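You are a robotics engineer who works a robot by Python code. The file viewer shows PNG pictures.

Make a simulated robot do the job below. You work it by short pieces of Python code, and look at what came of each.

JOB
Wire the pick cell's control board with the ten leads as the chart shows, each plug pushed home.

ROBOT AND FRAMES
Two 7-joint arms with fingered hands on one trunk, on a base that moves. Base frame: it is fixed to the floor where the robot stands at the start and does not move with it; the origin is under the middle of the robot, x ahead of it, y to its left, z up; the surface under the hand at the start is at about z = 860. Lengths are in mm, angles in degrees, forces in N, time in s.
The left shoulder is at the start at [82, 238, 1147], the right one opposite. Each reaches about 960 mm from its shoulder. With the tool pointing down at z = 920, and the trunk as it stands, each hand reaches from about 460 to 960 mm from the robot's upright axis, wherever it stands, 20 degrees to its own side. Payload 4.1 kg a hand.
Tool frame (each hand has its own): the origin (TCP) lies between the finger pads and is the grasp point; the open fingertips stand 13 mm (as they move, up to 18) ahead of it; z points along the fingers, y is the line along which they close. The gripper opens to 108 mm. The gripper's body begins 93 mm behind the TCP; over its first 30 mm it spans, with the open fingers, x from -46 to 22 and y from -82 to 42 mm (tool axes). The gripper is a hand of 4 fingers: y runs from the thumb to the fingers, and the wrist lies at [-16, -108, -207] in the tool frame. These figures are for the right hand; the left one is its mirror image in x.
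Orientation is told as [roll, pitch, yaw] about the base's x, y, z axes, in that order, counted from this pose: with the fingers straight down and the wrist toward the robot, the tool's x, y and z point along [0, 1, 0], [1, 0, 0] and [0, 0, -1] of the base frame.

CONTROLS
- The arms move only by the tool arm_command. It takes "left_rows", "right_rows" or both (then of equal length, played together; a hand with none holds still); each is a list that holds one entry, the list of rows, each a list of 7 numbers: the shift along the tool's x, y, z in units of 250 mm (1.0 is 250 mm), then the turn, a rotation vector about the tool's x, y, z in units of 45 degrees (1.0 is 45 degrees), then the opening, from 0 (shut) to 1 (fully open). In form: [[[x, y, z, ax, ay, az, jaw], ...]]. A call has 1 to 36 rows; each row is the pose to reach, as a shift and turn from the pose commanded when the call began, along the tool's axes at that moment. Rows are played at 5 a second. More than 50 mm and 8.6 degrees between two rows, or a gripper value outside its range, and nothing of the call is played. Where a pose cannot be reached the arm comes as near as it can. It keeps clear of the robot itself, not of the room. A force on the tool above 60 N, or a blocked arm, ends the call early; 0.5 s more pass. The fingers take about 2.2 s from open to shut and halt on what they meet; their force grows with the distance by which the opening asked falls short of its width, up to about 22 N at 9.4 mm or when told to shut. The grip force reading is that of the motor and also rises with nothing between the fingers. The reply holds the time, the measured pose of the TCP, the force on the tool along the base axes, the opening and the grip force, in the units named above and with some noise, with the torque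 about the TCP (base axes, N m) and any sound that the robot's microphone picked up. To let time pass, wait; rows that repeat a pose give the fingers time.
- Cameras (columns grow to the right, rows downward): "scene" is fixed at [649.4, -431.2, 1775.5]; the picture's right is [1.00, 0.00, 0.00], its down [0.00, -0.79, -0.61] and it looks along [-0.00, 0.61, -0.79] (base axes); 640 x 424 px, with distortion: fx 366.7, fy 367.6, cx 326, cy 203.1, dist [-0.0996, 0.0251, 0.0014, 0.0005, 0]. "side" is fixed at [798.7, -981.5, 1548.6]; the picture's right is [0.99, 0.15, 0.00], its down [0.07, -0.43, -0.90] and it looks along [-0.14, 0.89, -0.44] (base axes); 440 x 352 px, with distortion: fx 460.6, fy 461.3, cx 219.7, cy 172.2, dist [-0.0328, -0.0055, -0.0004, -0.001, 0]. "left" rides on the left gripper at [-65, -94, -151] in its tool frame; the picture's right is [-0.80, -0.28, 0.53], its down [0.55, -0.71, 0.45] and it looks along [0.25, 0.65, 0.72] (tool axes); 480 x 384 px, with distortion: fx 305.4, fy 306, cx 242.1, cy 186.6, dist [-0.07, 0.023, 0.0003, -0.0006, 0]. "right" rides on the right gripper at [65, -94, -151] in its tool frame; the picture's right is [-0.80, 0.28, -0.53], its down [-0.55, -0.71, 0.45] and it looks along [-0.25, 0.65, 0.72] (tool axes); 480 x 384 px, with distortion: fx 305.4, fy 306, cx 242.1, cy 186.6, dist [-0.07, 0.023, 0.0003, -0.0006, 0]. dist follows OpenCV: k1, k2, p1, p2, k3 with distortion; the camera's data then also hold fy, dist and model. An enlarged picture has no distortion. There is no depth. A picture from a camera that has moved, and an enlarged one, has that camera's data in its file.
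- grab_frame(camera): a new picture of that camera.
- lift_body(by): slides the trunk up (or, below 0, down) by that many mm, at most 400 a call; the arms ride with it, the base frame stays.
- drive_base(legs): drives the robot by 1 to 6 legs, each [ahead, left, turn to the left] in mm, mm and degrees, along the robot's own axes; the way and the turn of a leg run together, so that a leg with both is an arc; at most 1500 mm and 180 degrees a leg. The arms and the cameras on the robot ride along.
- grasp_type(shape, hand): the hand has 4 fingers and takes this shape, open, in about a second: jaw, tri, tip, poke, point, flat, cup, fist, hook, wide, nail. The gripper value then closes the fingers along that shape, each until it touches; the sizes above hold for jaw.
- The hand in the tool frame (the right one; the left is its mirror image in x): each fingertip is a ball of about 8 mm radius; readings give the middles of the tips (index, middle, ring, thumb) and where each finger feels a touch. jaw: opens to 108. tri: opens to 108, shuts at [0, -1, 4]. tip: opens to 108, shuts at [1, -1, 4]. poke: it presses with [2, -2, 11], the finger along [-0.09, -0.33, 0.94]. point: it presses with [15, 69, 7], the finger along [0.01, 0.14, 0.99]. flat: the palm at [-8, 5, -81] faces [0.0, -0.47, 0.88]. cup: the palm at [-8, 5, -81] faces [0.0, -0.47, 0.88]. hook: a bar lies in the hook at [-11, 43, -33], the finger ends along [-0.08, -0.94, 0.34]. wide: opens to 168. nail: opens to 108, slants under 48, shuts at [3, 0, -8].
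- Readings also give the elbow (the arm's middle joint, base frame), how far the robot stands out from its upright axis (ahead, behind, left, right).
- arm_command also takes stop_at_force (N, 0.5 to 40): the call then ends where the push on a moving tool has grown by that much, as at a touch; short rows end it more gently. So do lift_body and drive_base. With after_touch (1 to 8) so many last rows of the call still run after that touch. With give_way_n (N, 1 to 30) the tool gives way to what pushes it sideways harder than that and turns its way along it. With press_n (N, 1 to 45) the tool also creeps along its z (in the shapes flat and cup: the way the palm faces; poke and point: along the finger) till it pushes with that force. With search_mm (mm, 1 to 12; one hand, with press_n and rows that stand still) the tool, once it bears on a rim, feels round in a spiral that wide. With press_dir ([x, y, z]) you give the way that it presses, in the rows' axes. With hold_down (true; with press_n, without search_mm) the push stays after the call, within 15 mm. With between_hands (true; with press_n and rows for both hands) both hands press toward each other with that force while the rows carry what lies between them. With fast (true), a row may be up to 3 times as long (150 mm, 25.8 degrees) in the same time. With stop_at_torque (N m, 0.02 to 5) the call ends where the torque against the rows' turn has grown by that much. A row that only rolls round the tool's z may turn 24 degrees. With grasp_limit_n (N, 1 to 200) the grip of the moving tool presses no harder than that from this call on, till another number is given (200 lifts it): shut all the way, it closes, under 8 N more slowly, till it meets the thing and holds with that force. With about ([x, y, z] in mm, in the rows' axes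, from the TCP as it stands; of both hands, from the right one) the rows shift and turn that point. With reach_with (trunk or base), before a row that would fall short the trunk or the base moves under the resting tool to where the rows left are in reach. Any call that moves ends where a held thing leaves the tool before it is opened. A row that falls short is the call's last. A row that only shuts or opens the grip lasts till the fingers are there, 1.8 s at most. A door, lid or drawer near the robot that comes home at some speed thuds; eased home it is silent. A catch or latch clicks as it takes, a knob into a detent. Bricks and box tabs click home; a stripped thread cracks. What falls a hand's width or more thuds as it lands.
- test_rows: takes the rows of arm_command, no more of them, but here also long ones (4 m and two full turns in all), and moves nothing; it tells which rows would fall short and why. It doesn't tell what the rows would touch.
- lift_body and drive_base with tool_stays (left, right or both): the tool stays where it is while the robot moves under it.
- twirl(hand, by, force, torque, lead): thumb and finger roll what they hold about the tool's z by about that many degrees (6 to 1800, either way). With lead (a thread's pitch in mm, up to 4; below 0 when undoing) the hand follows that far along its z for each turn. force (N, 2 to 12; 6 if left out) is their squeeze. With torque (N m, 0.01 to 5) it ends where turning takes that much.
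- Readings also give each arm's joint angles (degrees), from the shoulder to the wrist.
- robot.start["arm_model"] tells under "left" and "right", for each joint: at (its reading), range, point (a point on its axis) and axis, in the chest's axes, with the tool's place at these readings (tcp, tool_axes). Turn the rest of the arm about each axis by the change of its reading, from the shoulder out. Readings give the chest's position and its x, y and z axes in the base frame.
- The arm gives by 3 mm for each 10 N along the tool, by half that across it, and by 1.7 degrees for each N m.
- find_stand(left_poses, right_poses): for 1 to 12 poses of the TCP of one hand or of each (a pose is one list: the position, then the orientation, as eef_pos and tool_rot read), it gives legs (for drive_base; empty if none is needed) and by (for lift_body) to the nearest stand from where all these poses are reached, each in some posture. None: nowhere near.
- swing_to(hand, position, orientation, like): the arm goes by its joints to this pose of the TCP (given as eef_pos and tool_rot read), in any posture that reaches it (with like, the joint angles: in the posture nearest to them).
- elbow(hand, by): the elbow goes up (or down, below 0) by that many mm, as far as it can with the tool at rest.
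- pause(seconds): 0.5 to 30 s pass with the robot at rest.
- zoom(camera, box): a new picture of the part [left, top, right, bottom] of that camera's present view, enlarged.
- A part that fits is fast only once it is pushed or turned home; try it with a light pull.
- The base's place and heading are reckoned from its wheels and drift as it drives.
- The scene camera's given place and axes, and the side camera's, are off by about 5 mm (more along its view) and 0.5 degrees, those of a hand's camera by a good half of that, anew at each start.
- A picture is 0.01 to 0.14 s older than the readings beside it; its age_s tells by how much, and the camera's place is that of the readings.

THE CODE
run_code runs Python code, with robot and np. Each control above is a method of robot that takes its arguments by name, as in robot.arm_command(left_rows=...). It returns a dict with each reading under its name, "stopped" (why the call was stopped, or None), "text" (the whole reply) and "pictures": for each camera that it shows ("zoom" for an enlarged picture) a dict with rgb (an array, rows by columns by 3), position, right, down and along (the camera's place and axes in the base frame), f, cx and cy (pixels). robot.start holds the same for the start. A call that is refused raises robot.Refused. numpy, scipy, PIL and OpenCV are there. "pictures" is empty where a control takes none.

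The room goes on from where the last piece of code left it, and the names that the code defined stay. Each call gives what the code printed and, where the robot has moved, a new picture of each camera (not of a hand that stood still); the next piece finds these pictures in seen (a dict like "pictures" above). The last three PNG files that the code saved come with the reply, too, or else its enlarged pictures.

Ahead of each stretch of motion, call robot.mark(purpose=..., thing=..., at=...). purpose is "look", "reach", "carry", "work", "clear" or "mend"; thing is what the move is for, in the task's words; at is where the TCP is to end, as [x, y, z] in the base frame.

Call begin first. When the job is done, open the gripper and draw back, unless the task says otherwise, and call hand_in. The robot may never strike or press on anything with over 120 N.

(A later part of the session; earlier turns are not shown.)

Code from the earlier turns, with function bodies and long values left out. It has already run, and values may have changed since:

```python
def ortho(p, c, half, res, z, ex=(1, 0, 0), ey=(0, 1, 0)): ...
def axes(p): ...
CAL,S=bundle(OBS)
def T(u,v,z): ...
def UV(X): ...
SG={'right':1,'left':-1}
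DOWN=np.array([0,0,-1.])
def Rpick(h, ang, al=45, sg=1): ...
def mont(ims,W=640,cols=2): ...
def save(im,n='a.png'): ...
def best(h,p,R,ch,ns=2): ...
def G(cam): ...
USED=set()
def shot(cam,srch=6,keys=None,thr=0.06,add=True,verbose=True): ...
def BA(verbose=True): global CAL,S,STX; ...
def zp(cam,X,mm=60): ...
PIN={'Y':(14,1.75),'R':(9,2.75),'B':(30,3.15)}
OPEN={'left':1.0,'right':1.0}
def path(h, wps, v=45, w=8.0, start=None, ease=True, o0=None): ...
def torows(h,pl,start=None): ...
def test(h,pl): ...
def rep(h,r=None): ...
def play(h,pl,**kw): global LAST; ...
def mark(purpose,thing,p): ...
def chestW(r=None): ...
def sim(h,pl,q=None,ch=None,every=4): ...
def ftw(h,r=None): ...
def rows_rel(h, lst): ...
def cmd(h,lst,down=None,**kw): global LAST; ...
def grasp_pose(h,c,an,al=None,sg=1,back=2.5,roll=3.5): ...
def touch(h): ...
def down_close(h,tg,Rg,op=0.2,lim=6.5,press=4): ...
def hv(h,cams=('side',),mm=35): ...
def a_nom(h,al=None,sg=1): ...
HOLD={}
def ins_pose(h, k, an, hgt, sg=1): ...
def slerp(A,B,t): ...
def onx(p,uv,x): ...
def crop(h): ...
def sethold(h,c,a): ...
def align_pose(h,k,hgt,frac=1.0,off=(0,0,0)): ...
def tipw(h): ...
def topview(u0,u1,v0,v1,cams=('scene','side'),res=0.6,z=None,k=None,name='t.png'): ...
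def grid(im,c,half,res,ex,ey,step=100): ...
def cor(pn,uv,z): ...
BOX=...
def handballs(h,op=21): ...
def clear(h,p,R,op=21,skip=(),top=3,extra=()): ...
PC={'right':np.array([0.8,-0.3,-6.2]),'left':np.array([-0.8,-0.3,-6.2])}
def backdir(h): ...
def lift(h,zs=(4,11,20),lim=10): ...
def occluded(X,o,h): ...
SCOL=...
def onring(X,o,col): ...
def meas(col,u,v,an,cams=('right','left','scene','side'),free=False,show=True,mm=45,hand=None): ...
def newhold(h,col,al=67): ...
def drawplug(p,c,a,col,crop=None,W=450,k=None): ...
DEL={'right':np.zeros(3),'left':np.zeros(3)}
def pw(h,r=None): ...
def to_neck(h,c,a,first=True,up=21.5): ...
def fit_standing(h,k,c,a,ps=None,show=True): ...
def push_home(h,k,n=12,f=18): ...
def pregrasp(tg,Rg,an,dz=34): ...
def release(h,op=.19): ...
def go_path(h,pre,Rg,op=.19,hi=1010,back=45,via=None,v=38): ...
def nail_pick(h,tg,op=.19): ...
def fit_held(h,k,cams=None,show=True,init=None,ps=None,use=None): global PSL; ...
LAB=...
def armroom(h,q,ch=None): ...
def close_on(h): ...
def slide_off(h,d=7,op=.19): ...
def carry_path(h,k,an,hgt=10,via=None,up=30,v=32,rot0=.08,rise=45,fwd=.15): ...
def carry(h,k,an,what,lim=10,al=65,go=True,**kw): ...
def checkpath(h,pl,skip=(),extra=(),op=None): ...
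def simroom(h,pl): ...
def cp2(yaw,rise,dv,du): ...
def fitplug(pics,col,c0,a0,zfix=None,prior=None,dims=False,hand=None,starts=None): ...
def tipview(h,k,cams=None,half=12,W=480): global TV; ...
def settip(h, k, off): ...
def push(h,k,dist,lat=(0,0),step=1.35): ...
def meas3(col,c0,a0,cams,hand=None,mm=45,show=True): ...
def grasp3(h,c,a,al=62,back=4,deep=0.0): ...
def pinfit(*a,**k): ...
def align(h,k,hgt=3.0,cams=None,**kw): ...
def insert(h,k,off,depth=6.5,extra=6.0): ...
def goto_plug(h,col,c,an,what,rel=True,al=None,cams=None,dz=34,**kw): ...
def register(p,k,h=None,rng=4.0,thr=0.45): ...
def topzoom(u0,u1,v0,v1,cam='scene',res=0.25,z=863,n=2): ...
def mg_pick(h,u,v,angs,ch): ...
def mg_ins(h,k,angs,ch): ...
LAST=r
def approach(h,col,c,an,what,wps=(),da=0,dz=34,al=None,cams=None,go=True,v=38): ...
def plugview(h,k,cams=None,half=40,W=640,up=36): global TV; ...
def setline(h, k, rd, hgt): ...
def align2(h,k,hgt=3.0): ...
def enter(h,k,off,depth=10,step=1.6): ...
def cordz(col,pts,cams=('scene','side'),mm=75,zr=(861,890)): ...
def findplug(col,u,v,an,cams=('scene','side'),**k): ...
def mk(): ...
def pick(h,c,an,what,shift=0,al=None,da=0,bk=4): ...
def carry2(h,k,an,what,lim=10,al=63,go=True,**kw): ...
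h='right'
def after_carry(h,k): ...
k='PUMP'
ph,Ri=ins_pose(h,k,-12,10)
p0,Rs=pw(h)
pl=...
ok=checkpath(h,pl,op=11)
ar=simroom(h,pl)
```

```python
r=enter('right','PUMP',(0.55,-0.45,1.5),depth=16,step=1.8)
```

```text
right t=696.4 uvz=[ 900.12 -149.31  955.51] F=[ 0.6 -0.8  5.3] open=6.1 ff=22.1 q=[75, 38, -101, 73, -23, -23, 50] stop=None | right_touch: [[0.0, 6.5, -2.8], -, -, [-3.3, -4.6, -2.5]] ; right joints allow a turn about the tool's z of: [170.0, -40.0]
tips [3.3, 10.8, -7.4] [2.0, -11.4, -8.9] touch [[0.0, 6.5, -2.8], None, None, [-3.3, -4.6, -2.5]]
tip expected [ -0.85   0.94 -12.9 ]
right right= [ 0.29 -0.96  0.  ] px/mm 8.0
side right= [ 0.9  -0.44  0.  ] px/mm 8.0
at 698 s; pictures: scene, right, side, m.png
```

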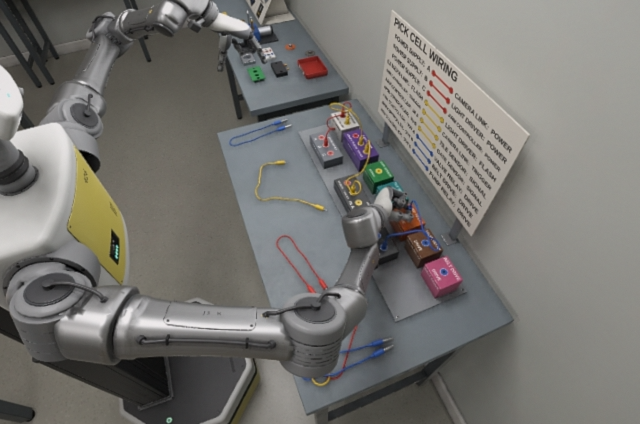

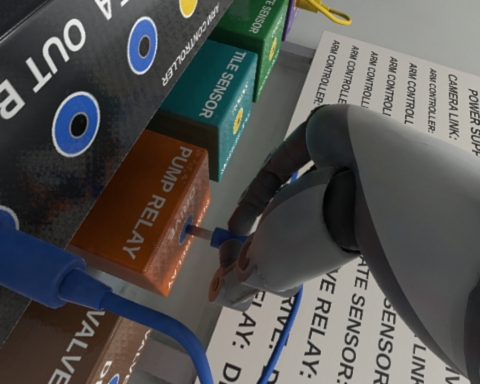

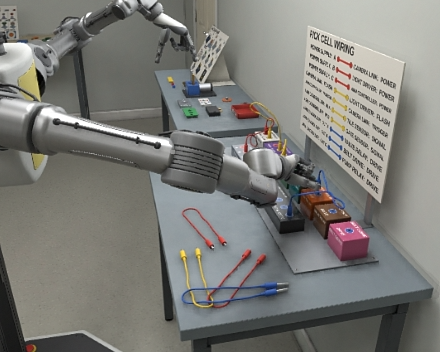

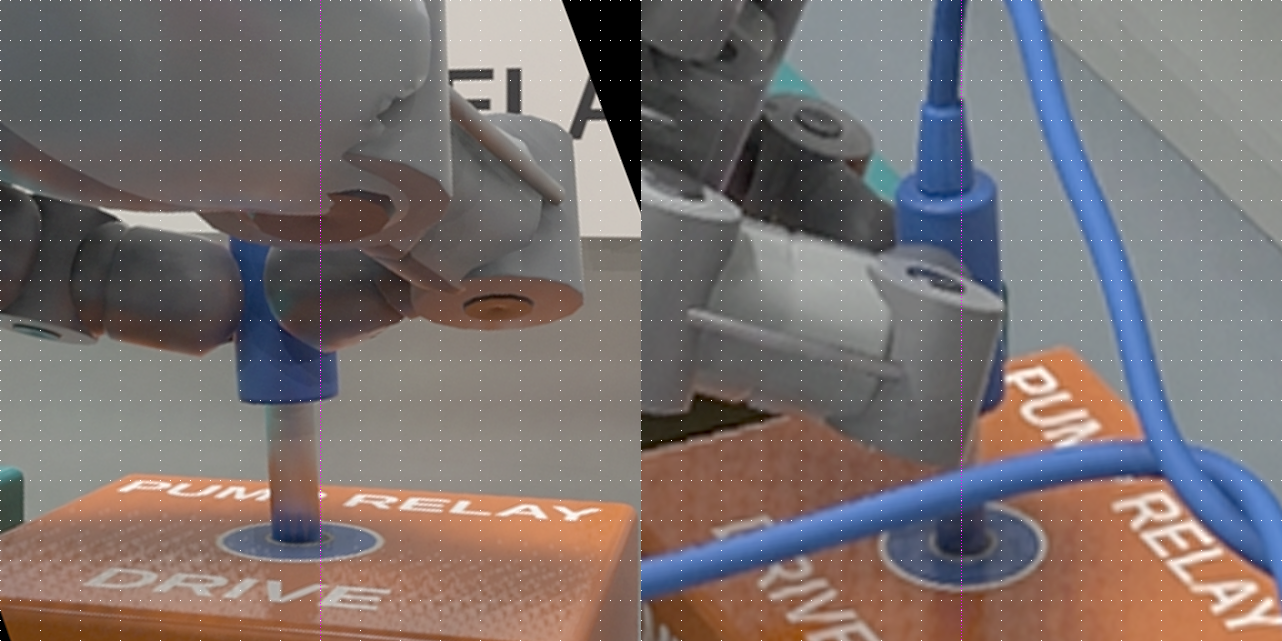

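```python
ok=push('right','PUMP',17.5+6,lat=(2.2,-1.6),step=1.7);print(ok)
if ok: USED.add('PUMP')
```

```text
room [(4.7, 'PUMP', 'idx0'), (13.1, 'TILE', 'idx2'), (22.3, 'VALVE', 'th1')]
right t=701.5 uvz=[ 900.2  -149.66  936.71] F=[-1.8 -0.2 14.4] open=5.7 ff=22.2 q=[71, 37, -98, 70, -26, -21, 50] stop=None | right_touch: [[2.2, 7.5, -2.6], -, -, [-2.0, -5.8, -2.2]] ; right joints allow a turn about the tool's z of: [160.0, -50.0] ; heard: snap
tips [3.8, 11.3, -8.2] [2.1, -9.9, -8.6] touch [[2.2, 7.5, -2.6], None, None, [-2.0, -5.8, -2.2]]
right right= [ 0.31 -0.95  0.  ] up= [0.13 0.04 0.99] px/mm 12.5
side right= [ 0.9  -0.44  0.  ] up= [0.21 0.42 0.88] px/mm 12.5
True
at 703 s; pictures: scene, right, side, m.png
```

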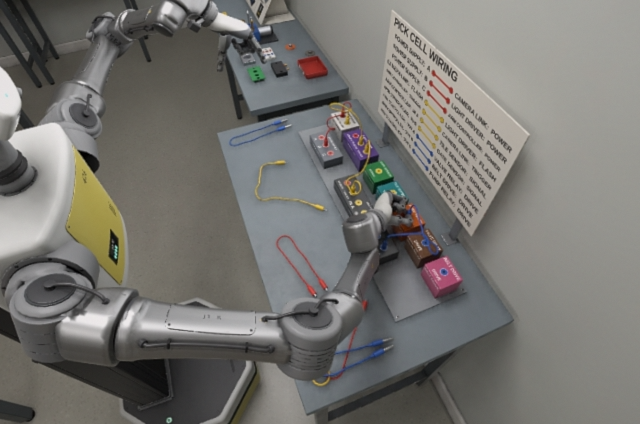

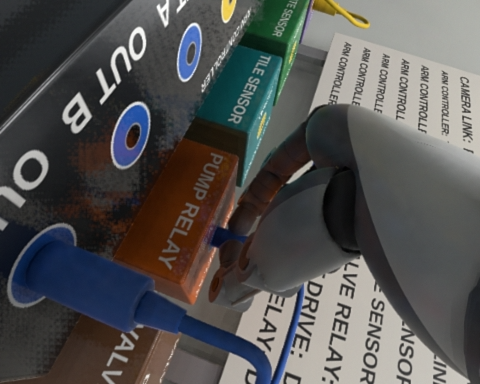

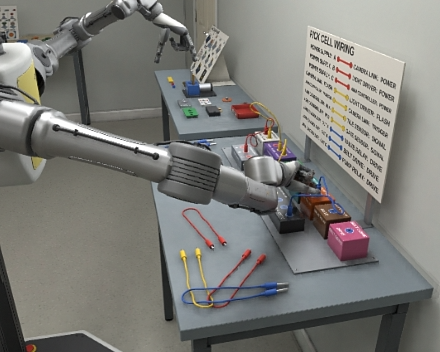

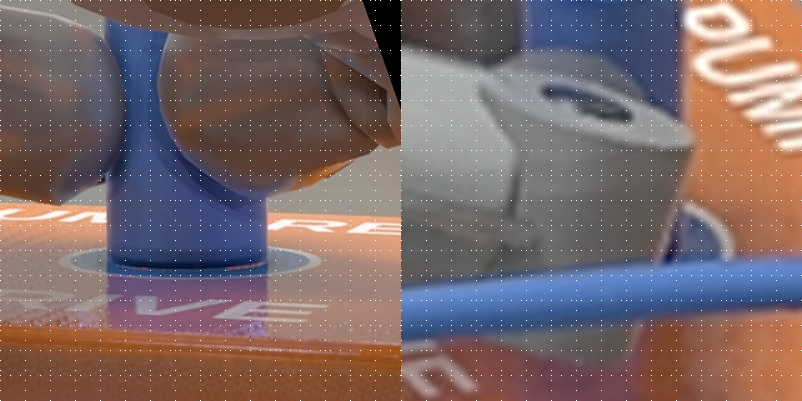

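```python
h='right';release(h);p0,Rs=pw(h);Rb=Rpick(h,40,62)
pl=path(h,[(p0+backdir(h)*50+[0,0,28],Rs,.19),(T(770,-150,1040),slerp(Rs,Rb,.15),.19),(T(700,-240,1075),slerp(Rs,Rb,.4),.19)],v=34,w=8,o0=.19)
ok=checkpath(h,pl[1:]);ar=simroom(h,pl)
if ok and ar>15:
    mark('clear','seated blue plug',pl[-1][0]);r=play(h,pl)
    ps=[zp(cm,T(515,-430,865),70) for cm in ('scene','side')]+[zp(cm,T(850,-220,950),110) for cm in ('scene','side')]
    save(mont([(255*(p['rgb']/255.)**.85).astype(np.uint8) for p in ps if p is not None],700,2),'a.png')
```

```text
right t=704.9 uvz=[ 901.92 -151.6   934.41] F=[-0.8 -0.6  0.2] open=20.4 ff=0.1 q=[72, 37, -98, 70, -26, -22, 50] stop=None | right joints allow a turn about the tool's z of: [160.0, -50.0]
rows 11 least room [((31.9, 'TILE', 'idx1'), 0), ((42.9, 'OUT_Cn', 'th1'), 1)] | every row is in reach
arm room ((93, 'AC'), 0, 47, 0) least margin 14 end q [ 72  62 -90 130  -1 -76  76]
right t=708.7 uvz=[ 700.07 -239.25 1074.  ] F=[ 0.2  0.5 -0.4] open=20.5 ff=0.0 q=[72, 62, -90, 131, 0, -77, 76] stop=None | right joints allow a turn about the tool's z of: [50.0, -90.0]
at 711 s; pictures: scene, right, side, a.png
```

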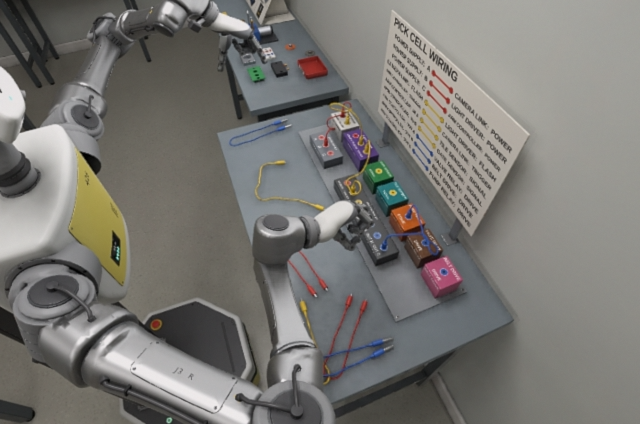

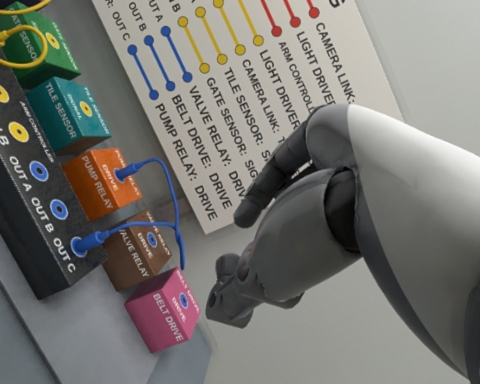

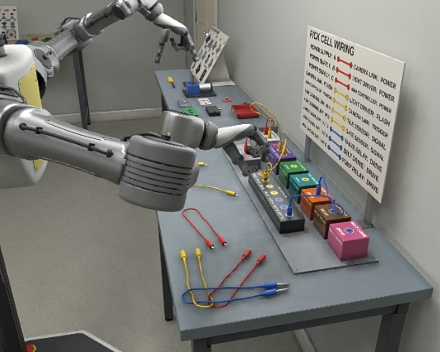

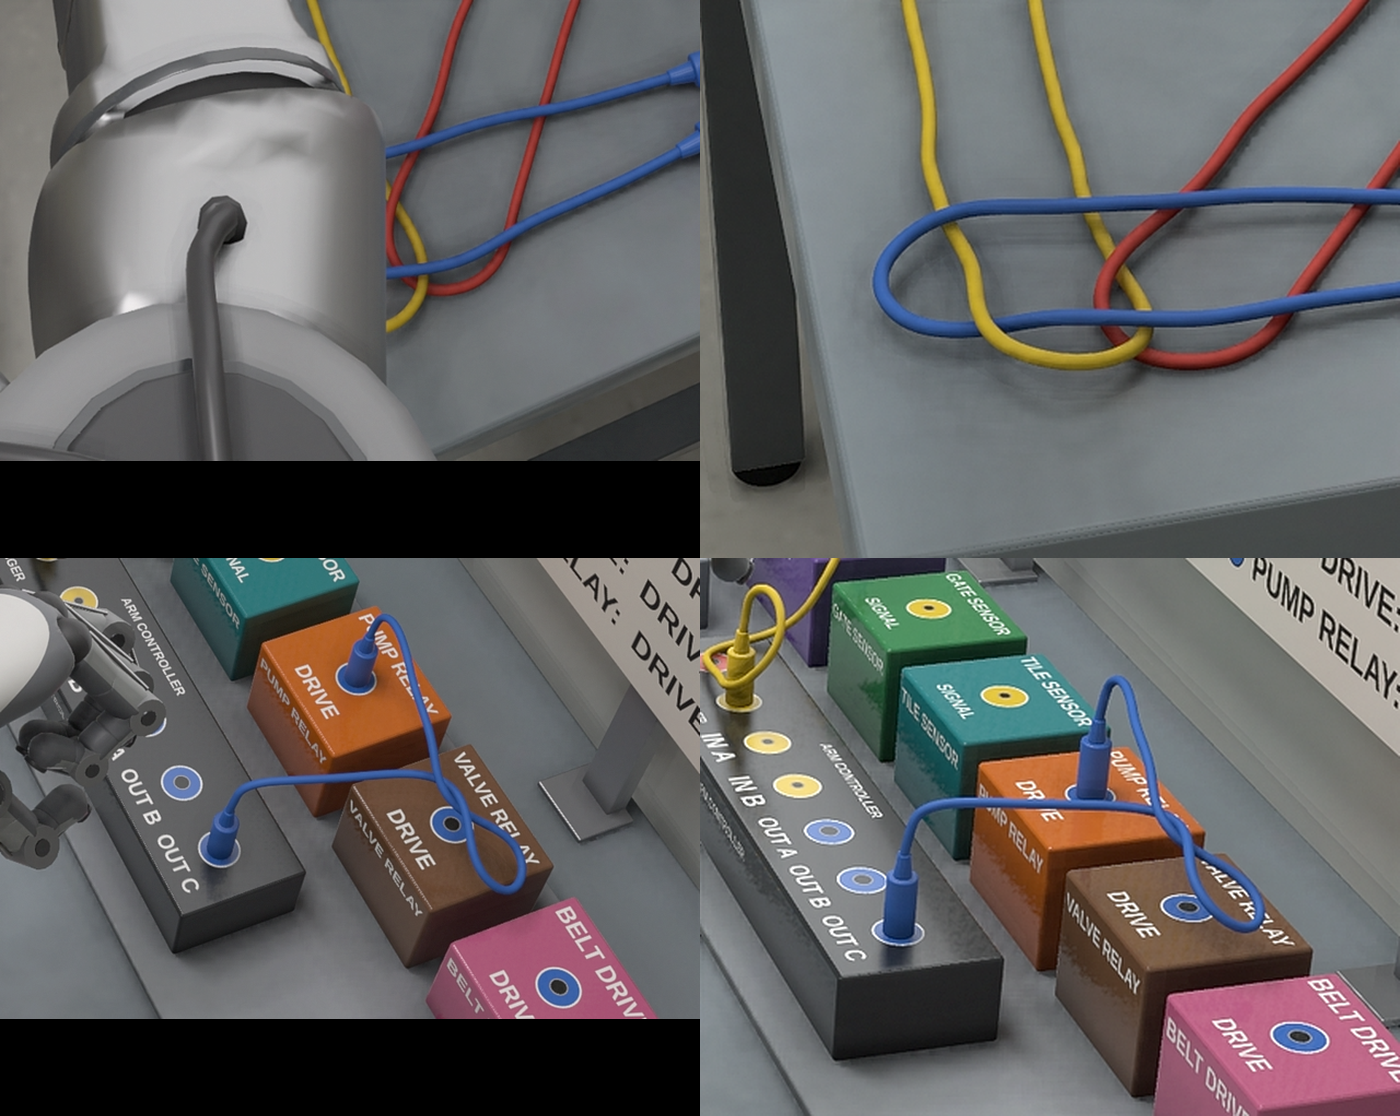

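```python
U0=set(USED)
def roomfor(h,k,used,angs,al=63,op=11):
    global USED
    sv=USED;USED=set(used);old=HOLD.get(h);newhold(h,SCOL[k],al);out=[]
    for a in angs:
        p,R=ins_pose(h,k,a,-PIN[SCOL[k]][0]);cl=[x for x in clear(h,p,R,op=op,top=8) if x[1] not in BOX][:1]
        out.append((a,cl[0][0],cl[0][1],cl[0][2],round(best(h,p,R,chestW())[0])))
    USED=sv
    if old: HOLD[h]=old
    return out
print('R OUT_B both',roomfor('right','OUT_B',U0|{'OUT_A'},(-50,-40,-30,-20,-10,0,20,30)))
print('R OUT_B right only',roomfor('right','OUT_B',U0,(-40,-30,-20,-10,0)))
print('R OUT_A left only',roomfor('right','OUT_A',U0|{'IN_B'},(-40,-30,-20,-10,0,10)))
print('L IN_A',roomfor('left','IN_A',U0,(50,40,30,20,10,0,-20)))
print('L TILE',roomfor('left','TILE',U0,(40,30,20,10,0,-10)))
print('R both open',roomfor('right','OUT_B',U0|{'OUT_A'},(-40,-30,-20),op=21))
```

```text
R OUT_B both [(-50, -5.3, 'OUT_A', 'idx1', 38), (-40, -9.8, 'OUT_A', 'idx1', 49), (-30, -8.2, 'OUT_A', 'idx1', 50), (-20, -4.0, 'OUT_A', 'idx1', 50), (-10, -0.8, 'OUT_C', 'th1', 52), (0, -7.4, 'OUT_C', 'th1', 57), (20, -12.5, 'OUT_C', 'th1', 67), (30, -12.4, 'OUT_C', 'th1', 67)]
R OUT_B right only [(-40, 18.4, 'OUT_C', 'th0', 49), (-30, 12.4, 'OUT_C', 'th1', 50), (-20, 5.9, 'OUT_C', 'th1', 50), (-10, -0.8, 'OUT_C', 'th1', 52), (0, -7.4, 'OUT_C', 'th1', 57)]
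R OUT_A left only [(-40, -9.9, 'IN_Bn', 'idx1', 46), (-30, -8.1, 'IN_B', 'idx1', 52), (-20, -4.0, 'IN_B', 'idx1', 52), (-10, -0.2, 'IN_B', 'idx1', 53), (0, 4.7, 'IN_B', 'idx1', 58), (10, 10.0, 'IN_B', 'idx1', 63)]
L IN_A [(50, 21.9, 'AC_T', 'th0', 35), (40, 18.3, 'AC_T', 'th0', 45), (30, 12.2, 'AC_T', 'th1', 52), (20, 5.7, 'AC_T', 'th1', 52), (10, -1.0, 'AC_T', 'th1', 53), (0, -7.6, 'AC_T', 'th1', 57), (-20, -12.5, 'AC_T', 'th1', 65)]
L TILE [(40, 24.7, 'PUMPn', 'idx2', 43), (30, 30.4, 'PUMPn', 'idx2', 48), (20, 37.4, 'PUMPn', 'idx2', 52), (10, 38.1, 'AC_Tn', 'palmA1', 54), (0, 29.5, 'AC_Tn', 'palmA0', 54), (-10, 25.3, 'AC_Tn', 'palmA0', 57)]
R both open [(-40, -7.8, 'OUT_A', 'idx1', 49), (-30, -11.0, 'OUT_A', 'idx1', 50), (-20, -8.2, 'OUT_A', 'idx1', 50)]
at 711 s; pictures: none, as the robot has not moved
```

```python
h='left'
cy,any_=meas('Y',690,15,-45,cams=('scene','side'),show=False)
OPEN['left']=1.0
approach(h,'Y',cy,any_,'yellow lead, first plug',wps=[(620,170,1060,.55)],go=False)
```

```text
plug [688.67  13.21 866.43] ang -47.2 az 0.00 {'scene': '43/52', 'side': '45/52'}
rows 14 least room [((38.7, 'table', 'th1'), 13), ((48.3, 'table', 'th1'), 12)] | every row is in reach
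arm room ((87, 'table'), 13, 21, 0) least margin 3 end q [ 34  34 -56 118   4 -94 119]
NOT MOVED
at 715 s; pictures: scene, side, 1147_zoom.png, 1149_zoom.png
```

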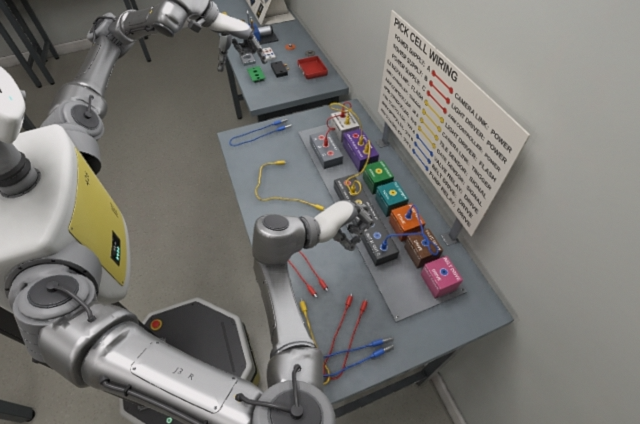

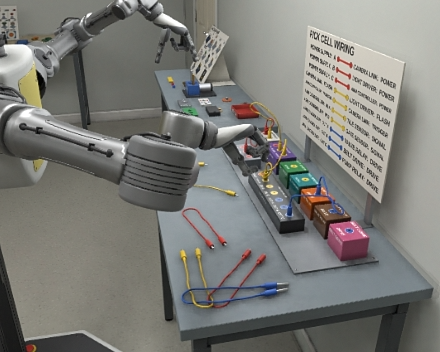

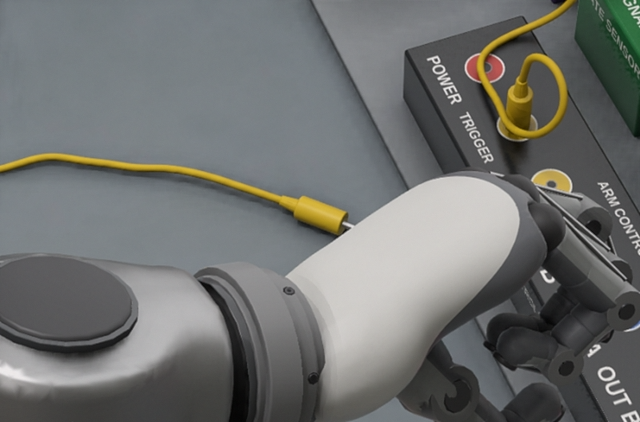

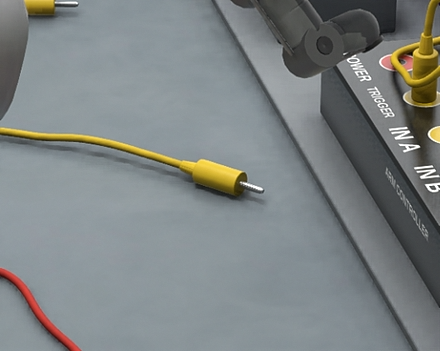

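```python
mark('reach','yellow lead, first plug',cy+[0,0,30])
r=robot.grasp_type(shape='nail',hand='left');LAST=r;rep('left');OPEN['left']=min(1.0,r['left_opening']/108)
cy,any_=approach(h,'Y',cy,any_,'yellow lead, first plug',wps=[(620,170,1060,.55)],v=34)
touch(h)
```

```text
left t=716.1 uvz=[ 572.75  307.77 1220.8 ] F=[ 0.8 -1.   0.5] open=100.4 ff=0.1 q=[35, 88, -4, 133, 82, -89, 53] stop=None | 
rows 15 least room [((38.7, 'table', 'th1'), 14), ((47.6, 'table', 'th1'), 13)] | every row is in reach
arm room ((87, 'table'), 14, 21, 0) least margin 3 end q [ 34  34 -56 118   4 -94 119]
left t=720.7 uvz=[671.27  32.17 898.7 ] F=[-0.1  0.6  0.4] open=21.2 ff=0.1 q=[33, 33, -55, 118, 3, -94, 118] stop=None | left joints allow a turn about the tool's z of: [360.0, -30.0]
arm ((86, 'table'), array([355., 324., 980.]))
plug [688.83  13.43 866.39] ang -47.5 az -0.00 {'left': '0/44', 'scene': '45/52', 'side': '49/52'}
tips [-2.0, 18.5, -8.4] [0.2, -19.1, -8.8] touch None
at 721 s; pictures: scene, left, side, m.png
```

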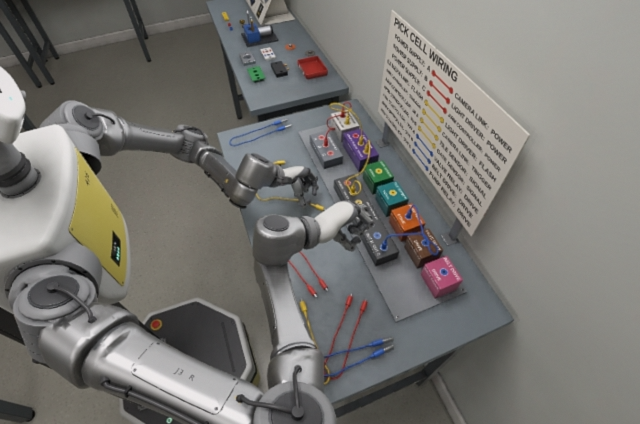

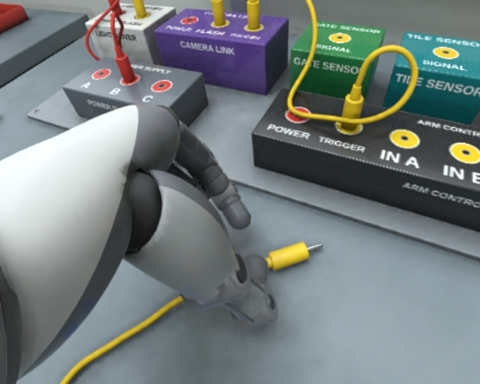

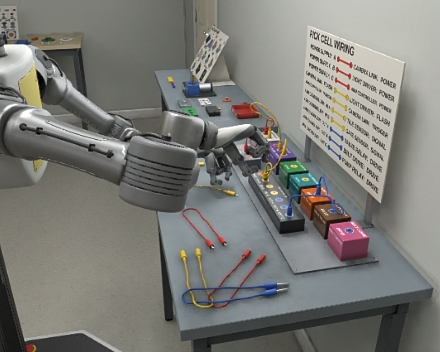

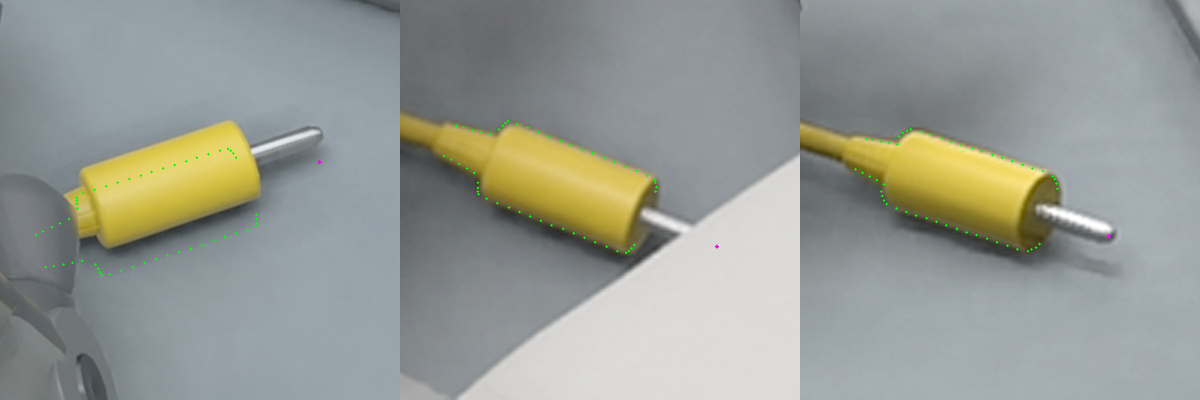

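```python
shot('left',8);BA()
def tipimg(hh,half=36,W=480):
    p0,Rs=pw(hh);X=p0+Rs@np.array([0,0,-7.]);p=zp(hh,X,half*1.3)
    w=X-p['position'];w/=np.linalg.norm(w);e2=Rs[:,1]-w*(w@Rs[:,1]);e2/=np.linalg.norm(e2);e1=np.cross(w,e2)*(1 if hh=='right' else -1)
    im=ortho(p,X,half,2*half/W,X[2],e1,e2);return (255*(im/255.)**.7).astype(np.uint8)
a=tipimg('right');b=tipimg('left')
for im in(a,b): im[::40,::8]=255;im[::8,::40]=255
save(np.hstack([a,b]),'a.png');print(LAST['right_fingertips'],LAST['left_fingertips'],LAST['right_opening'],LAST['left_opening'])
meas('Y',688.8,13.4,-47.5,cams=('left',),hand='left',show=False)
```

```text
left {'PS_C': (6.5, 5.4), 'CL_P': (9.7, 7.1), 'GATE': (9.8, 3.0), 'TILE': (9.7, 0.9), 'IN_A': (6.6, 1.3)}
rms 0.52 z [906.35 926.5 ] 0.33460617078299915 pitch 41.994
scene [ 3.73 -6.41  3.2  -0.01  0.23 -0.21] [1.57 1.38 1.64 0.07 0.08 0.08]
side [ 1.75  0.57  6.1   0.12 -0.18 -0.13] [2.01 1.34 2.39 0.05 0.08 0.1 ]
left [-2.74  0.26 -2.04 -0.03 -0.07 -0.27] [0.73 0.68 0.73 0.07 0.06 0.06]
right [ 3.44  1.5  -2.27  0.1   0.07 -0.4 ] [0.56 0.67 0.64 0.05 0.06 0.06]
stand [1.73 1.4  0.43] [0.89 1.06 0.07]
last shot noise [ 0.05  1.13  0.2  -0.1   0.01  0.02]
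[[2.0, 18.9, -6.6], [-9.7, -4.4, -51.9], [-27.5, -8.4, -59.7], [0.9, -18.4, -9.4]] [[-2.0, 18.5, -8.4], [9.0, -4.3, -50.5], [27.2, -8.1, -60.4], [0.2, -19.1, -8.8]] 20.5 21.2
plug [691.89  13.87 866.4 ] ang -46.3 az -0.00 {'left': '45/45'}
at 721 s; pictures: a.png
```

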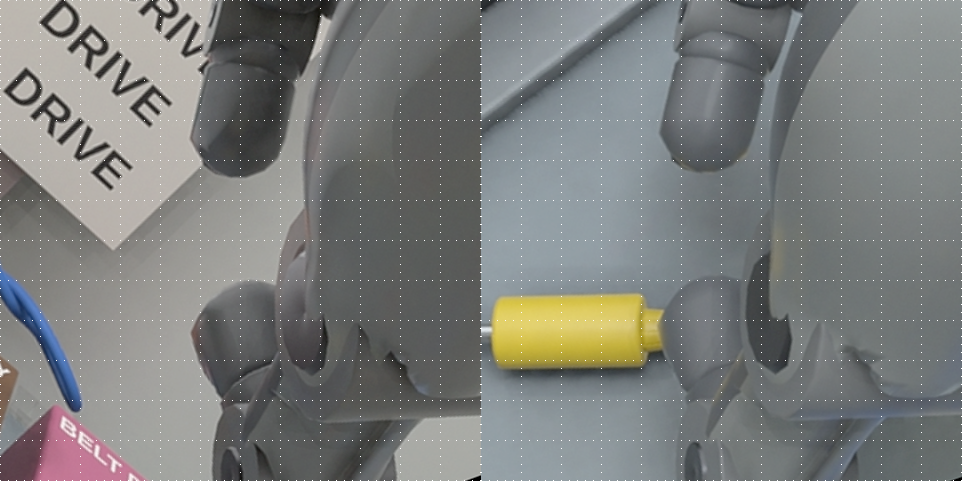

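```python
hh='left';p0,Rs=pw(hh);X=p0+Rs@np.array([0,0,-7.]);p=zp(hh,X,40);w=X-p['position'];w/=np.linalg.norm(w);e2=Rs[:,1]-w*(w@Rs[:,1]);e2/=np.linalg.norm(e2);e1=-np.cross(w,e2)
g=G('left');CAL['left'][:3]+=axes(g).T@(1.8*e1-0.8*e2)
a=tipimg('right');b=tipimg('left')
for im in(a,b): im[::40,::8]=255;im[::8,::40]=255
save(np.hstack([a,b]),'a.png')
cy,any_=meas('Y',690,13.4,-47,cams=('left',),hand='left',show=False)
print(PC,SG)
```

```text
plug [689.89  14.63 866.4 ] ang -46.2 az -0.00 {'left': '43/43'}
{'right': array([ 0.8, -0.3, -6.2]), 'left': array([-0.8, -0.3, -6.2])} {'right': 1, 'left': -1}
at 721 s; pictures: a.png
```

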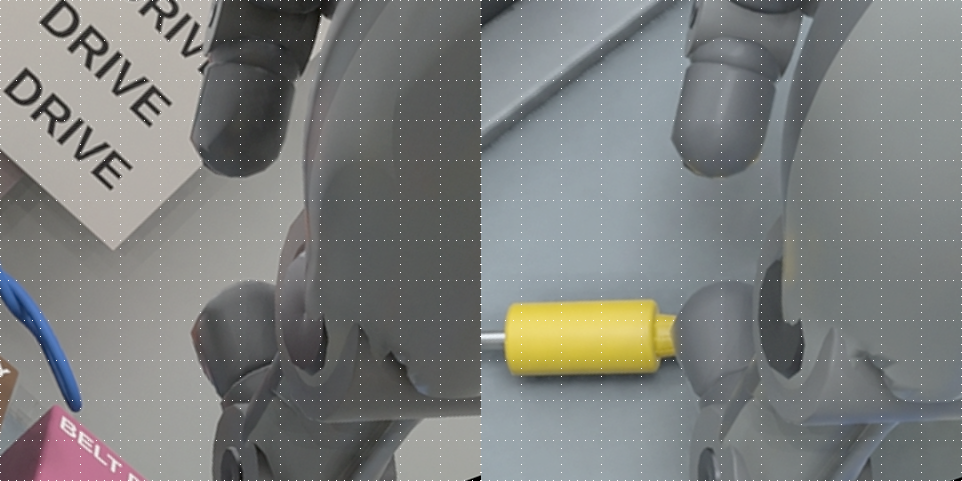

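```python
h='left';ok=pick(h,cy,any_,'yellow lead, first plug',shift=0,al=62);print(ok);hv(h)
```

```text
room [(4.7, 'table', 'th1'), (24.6, 'plate', 'idx1'), (39.6, 'AC', 'idx2')]
path room (7.7, 'table', 'th1')
left t=721.9 uvz=[687.76  16.34 865.2 ] F=[-0.2  0.1  1.2] open=21.2 ff=0.0 q=[33, 30, -57, 110, 0, -91, 120] stop=None | left joints allow a turn about the tool's z of: [360.0, -40.0]
err [ 1.02 -0.28 -2.15]
left t=723.0 uvz=[689.14  17.42 860.7 ] F=[0.2 0.3 3.8] open=21.7 ff=0.1 q=[33, 30, -57, 110, 0, -90, 120] stop=None | left_mean force: [0.07, -0.06, 3.94] ; left_touch: [[4.3, 13.3, -0.2], -, -, [4.7, -13.4, -1.0]] ; right_mean force: [0.06, -0.36, 0.18] ; left joints allow a turn about the tool's z of: [360.0, -60.0]
tips [-2.0, 18.5, -8.4] [-1.0, -18.5, -8.6] touch [[4.3, 13.3, -0.2], None, None, [4.7, -13.4, -1.0]]
err [-0.35 -1.35  2.35]
left t=723.7 uvz=[689.01  17.36 860.6 ] F=[ 0.5 -0.1  5.4] open=9.8 ff=2.9 q=[33, 30, -57, 110, 0, -90, 120] stop=None | left_touch: [[-0.1, 7.4, -2.1], -, -, [1.8, -7.1, -4.3]] ; left joints allow a turn about the tool's z of: [360.0, -60.0]
tips [-3.2, 12.7, -7.2] [-0.9, -13.7, -9.4] touch [[-0.1, 7.4, -2.1], None, None, [1.8, -7.1, -4.3]]
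True
at 724 s; pictures: scene, left, side, h.png
```

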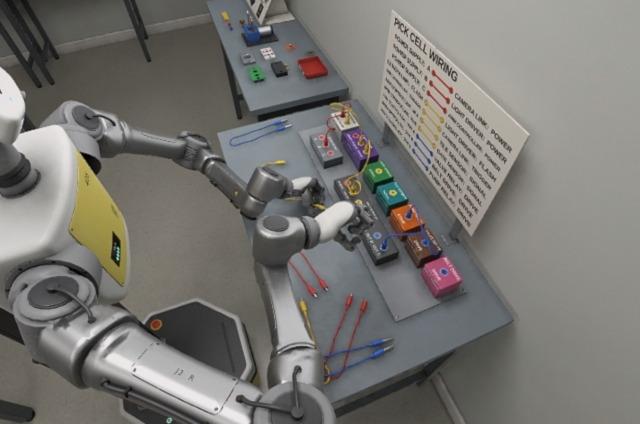

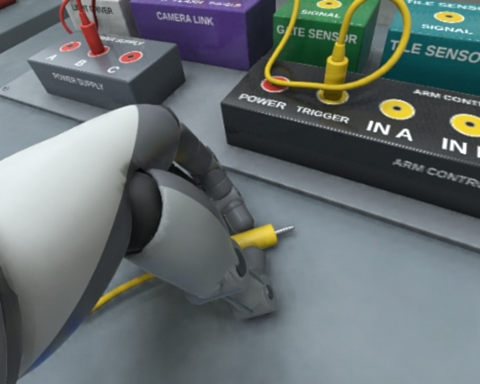

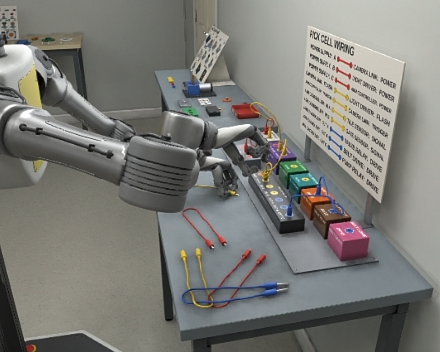

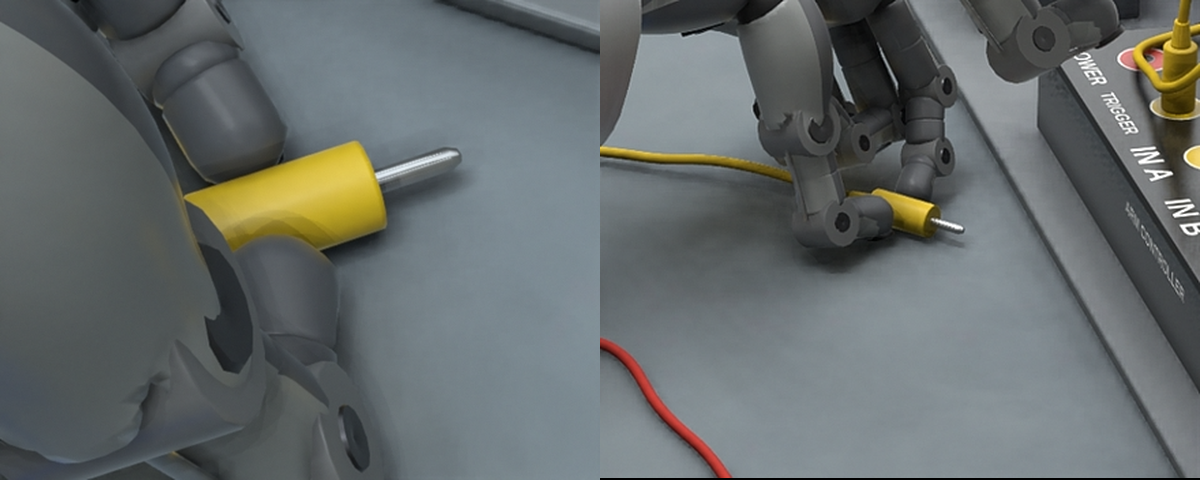

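```python
def close_on(h,lim=7):
    r=cmd(h,[((0,0,0),0.0)]*4,down=DOWN,press_n=3,grasp_limit_n=lim);touch(h)
    t=r.get(h+'_touch')
    if not t or t[0] is None or t[3] is None or r[h+'_opening']<4: print('NO GRIP');return False
    return all(t[i][2]<-4.6 for i in(0,3))
r=cmd(h,[((0,0,0),0.0)]*3,down=DOWN,press_n=3,grasp_limit_n=7);touch(h);t=r.get(h+'_touch')
def carry2(h,k,an,what,lim=10,al=63,go=True,**kw):
    newhold(h,SCOL[k],al);pl,ph=carry_path(h,k,an,**kw);ok=checkpath(h,pl[2:],op=11);ar=simroom(h,pl)
    if not go or not ok or ar<15: print('NOT MOVED');return False
    mark('carry',what+' to '+LAB[k],ph);r=play(h,pl,grasp_limit_n=lim);return after_carry(h,k)
if t and all(t[i] is not None and t[i][2]<-4.6 for i in(0,3)):
    carry2(h,'IN_A',24,'yellow lead',via=(725,-45),up=35,v=26,fwd=.05)
```

```text
left t=724.8 uvz=[688.83  16.04 860.4 ] F=[-0.1  0.   2.9] open=11.1 ff=7.4 q=[33, 30, -57, 110, 0, -90, 120] stop=None | left_mean force: [0.52, -0.04, 2.78] ; left_touch: [[-1.8, 7.3, -5.7], -, -, [-1.1, -6.3, -7.0]] ; right_mean force: [-0.15, -0.06, 0.24] ; left joints allow a turn about the tool's z of: [360.0, -60.0]
tips [-3.1, 11.5, -7.7] [-2.4, -11.4, -10.5] touch [[-1.8, 7.3, -5.7], None, None, [-1.1, -6.3, -7.0]]
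rows 19 least room [((13.3, 'AC_Tn', 'th1'), 18), ((19.4, 'AC_Tn', 'th1'), 17)] | every row is in reach
arm room ((71, 'table'), 0, 25, 0) least margin 19 end q [  73   38 -103   95  -15  -55   49]
left t=729.5 uvz=[797.9  -37.46 942.3 ] F=[ 0.5  0.6 -0.3] open=8.3 ff=5.0 q=[72, 38, -102, 96, -15, -56, 49] stop=None | left_touch: [[-1.3, 5.8, -5.5], -, -, [0.2, -6.1, -7.1]] ; left joints allow a turn about the tool's z of: [80.0, -170.0]
tips [-3.1, 11.5, -7.7] [-1.7, -11.4, -9.0] touch [[-1.3, 5.8, -5.5], None, None, [0.2, -6.1, -7.1]]
reg [-0.24 -1.84 -0.09] 0.07369151314630112
tip expected [-1.38 -1.    7.36]
left right= [-0.11 -0.99  0.  ] px/mm 10.0
side right= [ 0.94 -0.33 -0.  ] px/mm 10.0
at 730 s; pictures: scene, left, side, m.png
```

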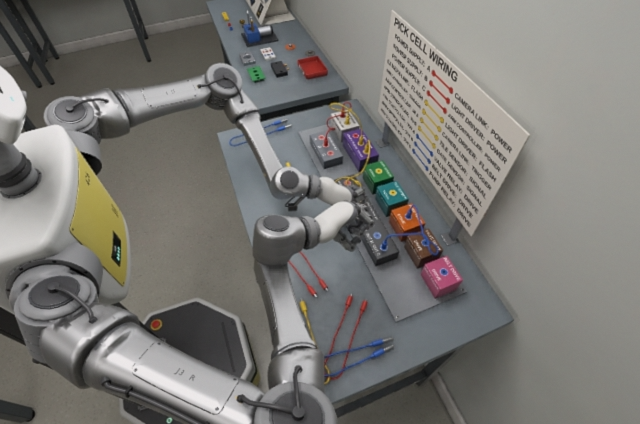

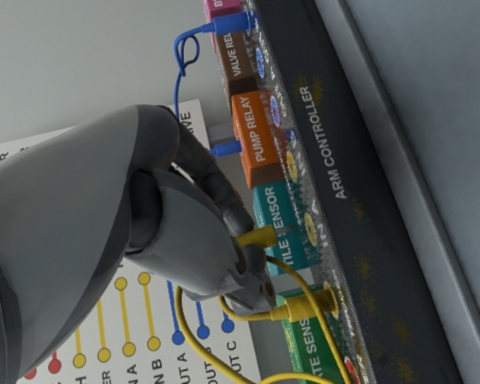

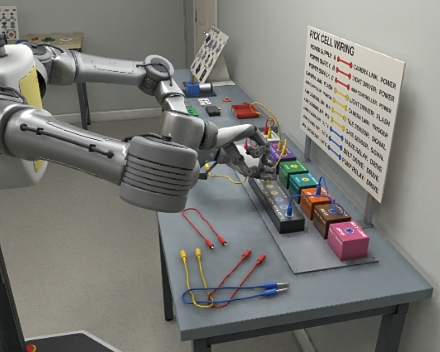

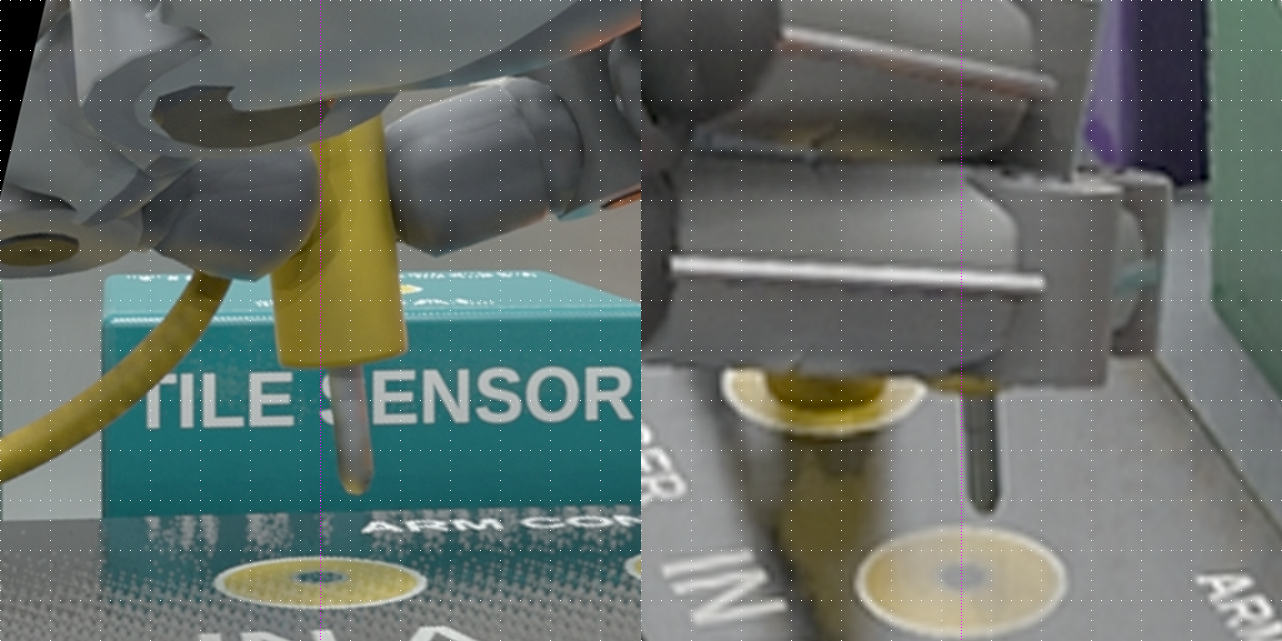

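```python
def align2(h,k,hgt=3.0):
    pa,Ra=align_pose(h,k,hgt);print('room',clear(h,pa,Ra,op=11,top=2));r=play(h,path(h,[(pa+[0,0,2.5],Ra),(pa,Ra)],v=5,w=3.5));touch(h)
    p=zp(h,S[k]+[0,0,15],40);q,d,f=register(p,k,None);print('reg',None if d is None else UV(d),f)
    if d is not None: DEL[h]=d
    print('tip expected',UV(tipw(h)-S[k]))
    if SCOL[k]=='B': plugview(h,k,up=32)
    else: plugview(h,k,up=18,half=25)
setline('left','IN_A',{'left':(3.6,6.1),'side':(2.4,4.0)},8.3)
align2('left','IN_A',2.8)
```

```text
tip [ 1.23 -3.76  8.3 ] tilt [ 2.   -6.34] held [-1.85 -0.82 -1.46] [-0.89  0.03  0.45]
room [(13.9, 'AC_Tn', 'th1'), (16.1, 'AC_T', 'th1')]
left t=730.6 uvz=[797.18 -38.59 938.01] F=[-0.5 -0.3 -0.1] open=8.3 ff=4.0 q=[76, 37, -105, 97, -8, -58, 44] stop=None | left_touch: [[-2.2, 5.9, -6.0], -, -, [0.4, -5.6, -6.9]] ; left joints allow a turn about the tool's z of: [110.0, -170.0]
tips [-3.1, 11.5, -7.7] [-1.7, -11.4, -9.0] touch [[-2.2, 5.9, -6.0], None, None, [0.4, -5.6, -6.9]]
reg [-0.45 -1.99 -0.81] 0.11360062507596297
tip expected [-0.31 -0.07  3.25]
left right= [-0.11 -0.99  0.  ] px/mm 12.8
side right= [ 0.94 -0.33 -0.  ] px/mm 12.8
at 731 s; pictures: scene, left, side, m.png
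```

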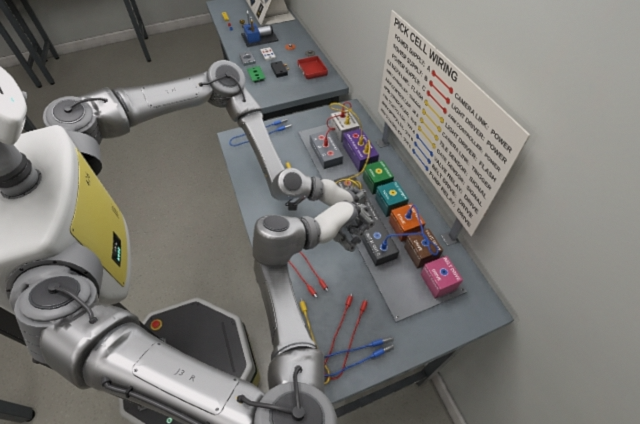

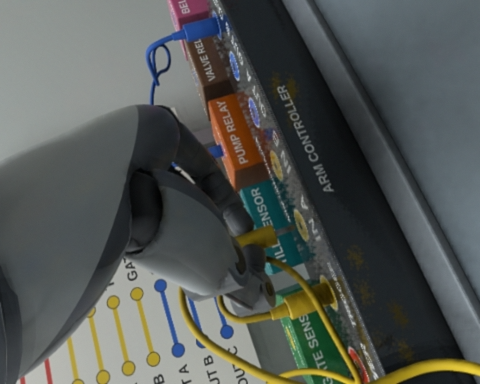

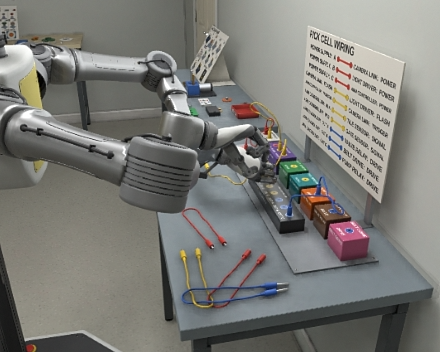

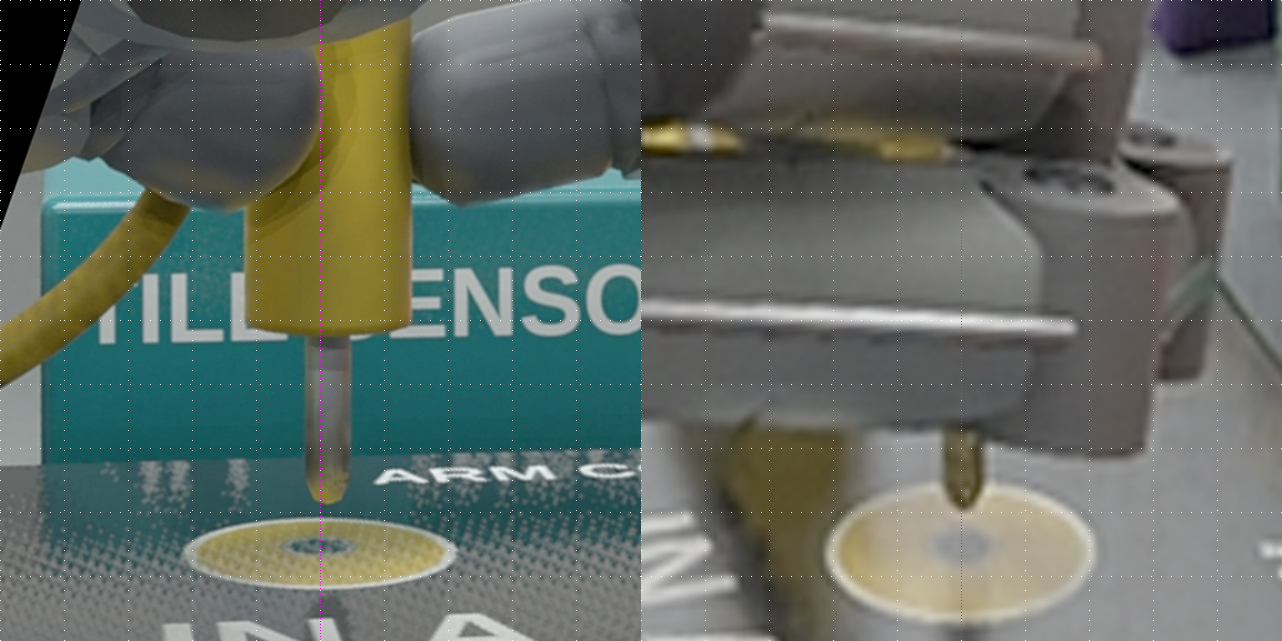

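```python
def enter(h,k,off,depth=10,step=1.5):
    settip(h,k,off);e=S[k]-tipw(h);dz=e[2]-depth;n=int(np.ceil(-dz/step));mark('work','plug into '+LAB[k],pw(h)[0]+[e[0],e[1],dz])
    pre=[((e[0],e[1],0),0.0)] if np.hypot(e[0],e[1])>0.9 else []
    r=cmd(h,pre+[((e[0],e[1],dz*i/n),0.0) for i in range(1,n+1)]);touch(h);print('tip expected',UV(tipw(h)-S[k]))
    if SCOL[k]=='B': plugview(h,k,up=28)
    else: plugview(h,k,up=18,half=25)
    return r
r=enter('left','IN_A',(0,-0.5,3.3),depth=6.5)
```

```text
left t=732.5 uvz=[798.15 -39.17 928.04] F=[-0.8 -0.8  3.6] open=8.4 ff=9.9 q=[74, 36, -105, 96, -10, -57, 44] stop=None | left_touch: [[-2.4, 6.1, -6.0], -, -, [-0.2, -6.3, -7.5]] ; left joints allow a turn about the tool's z of: [110.0, -170.0]
tips [-2.5, 10.6, -7.9] [-1.7, -11.4, -9.0] touch [[-2.4, 6.1, -6.0], None, None, [-0.2, -6.3, -7.5]]
tip expected [ 0.87 -0.55 -6.  ]
left right= [-0.1  -0.99  0.  ] px/mm 12.8
side right= [ 0.94 -0.33 -0.  ] px/mm 12.8
at 732 s; pictures: scene, left, side, m.png
```

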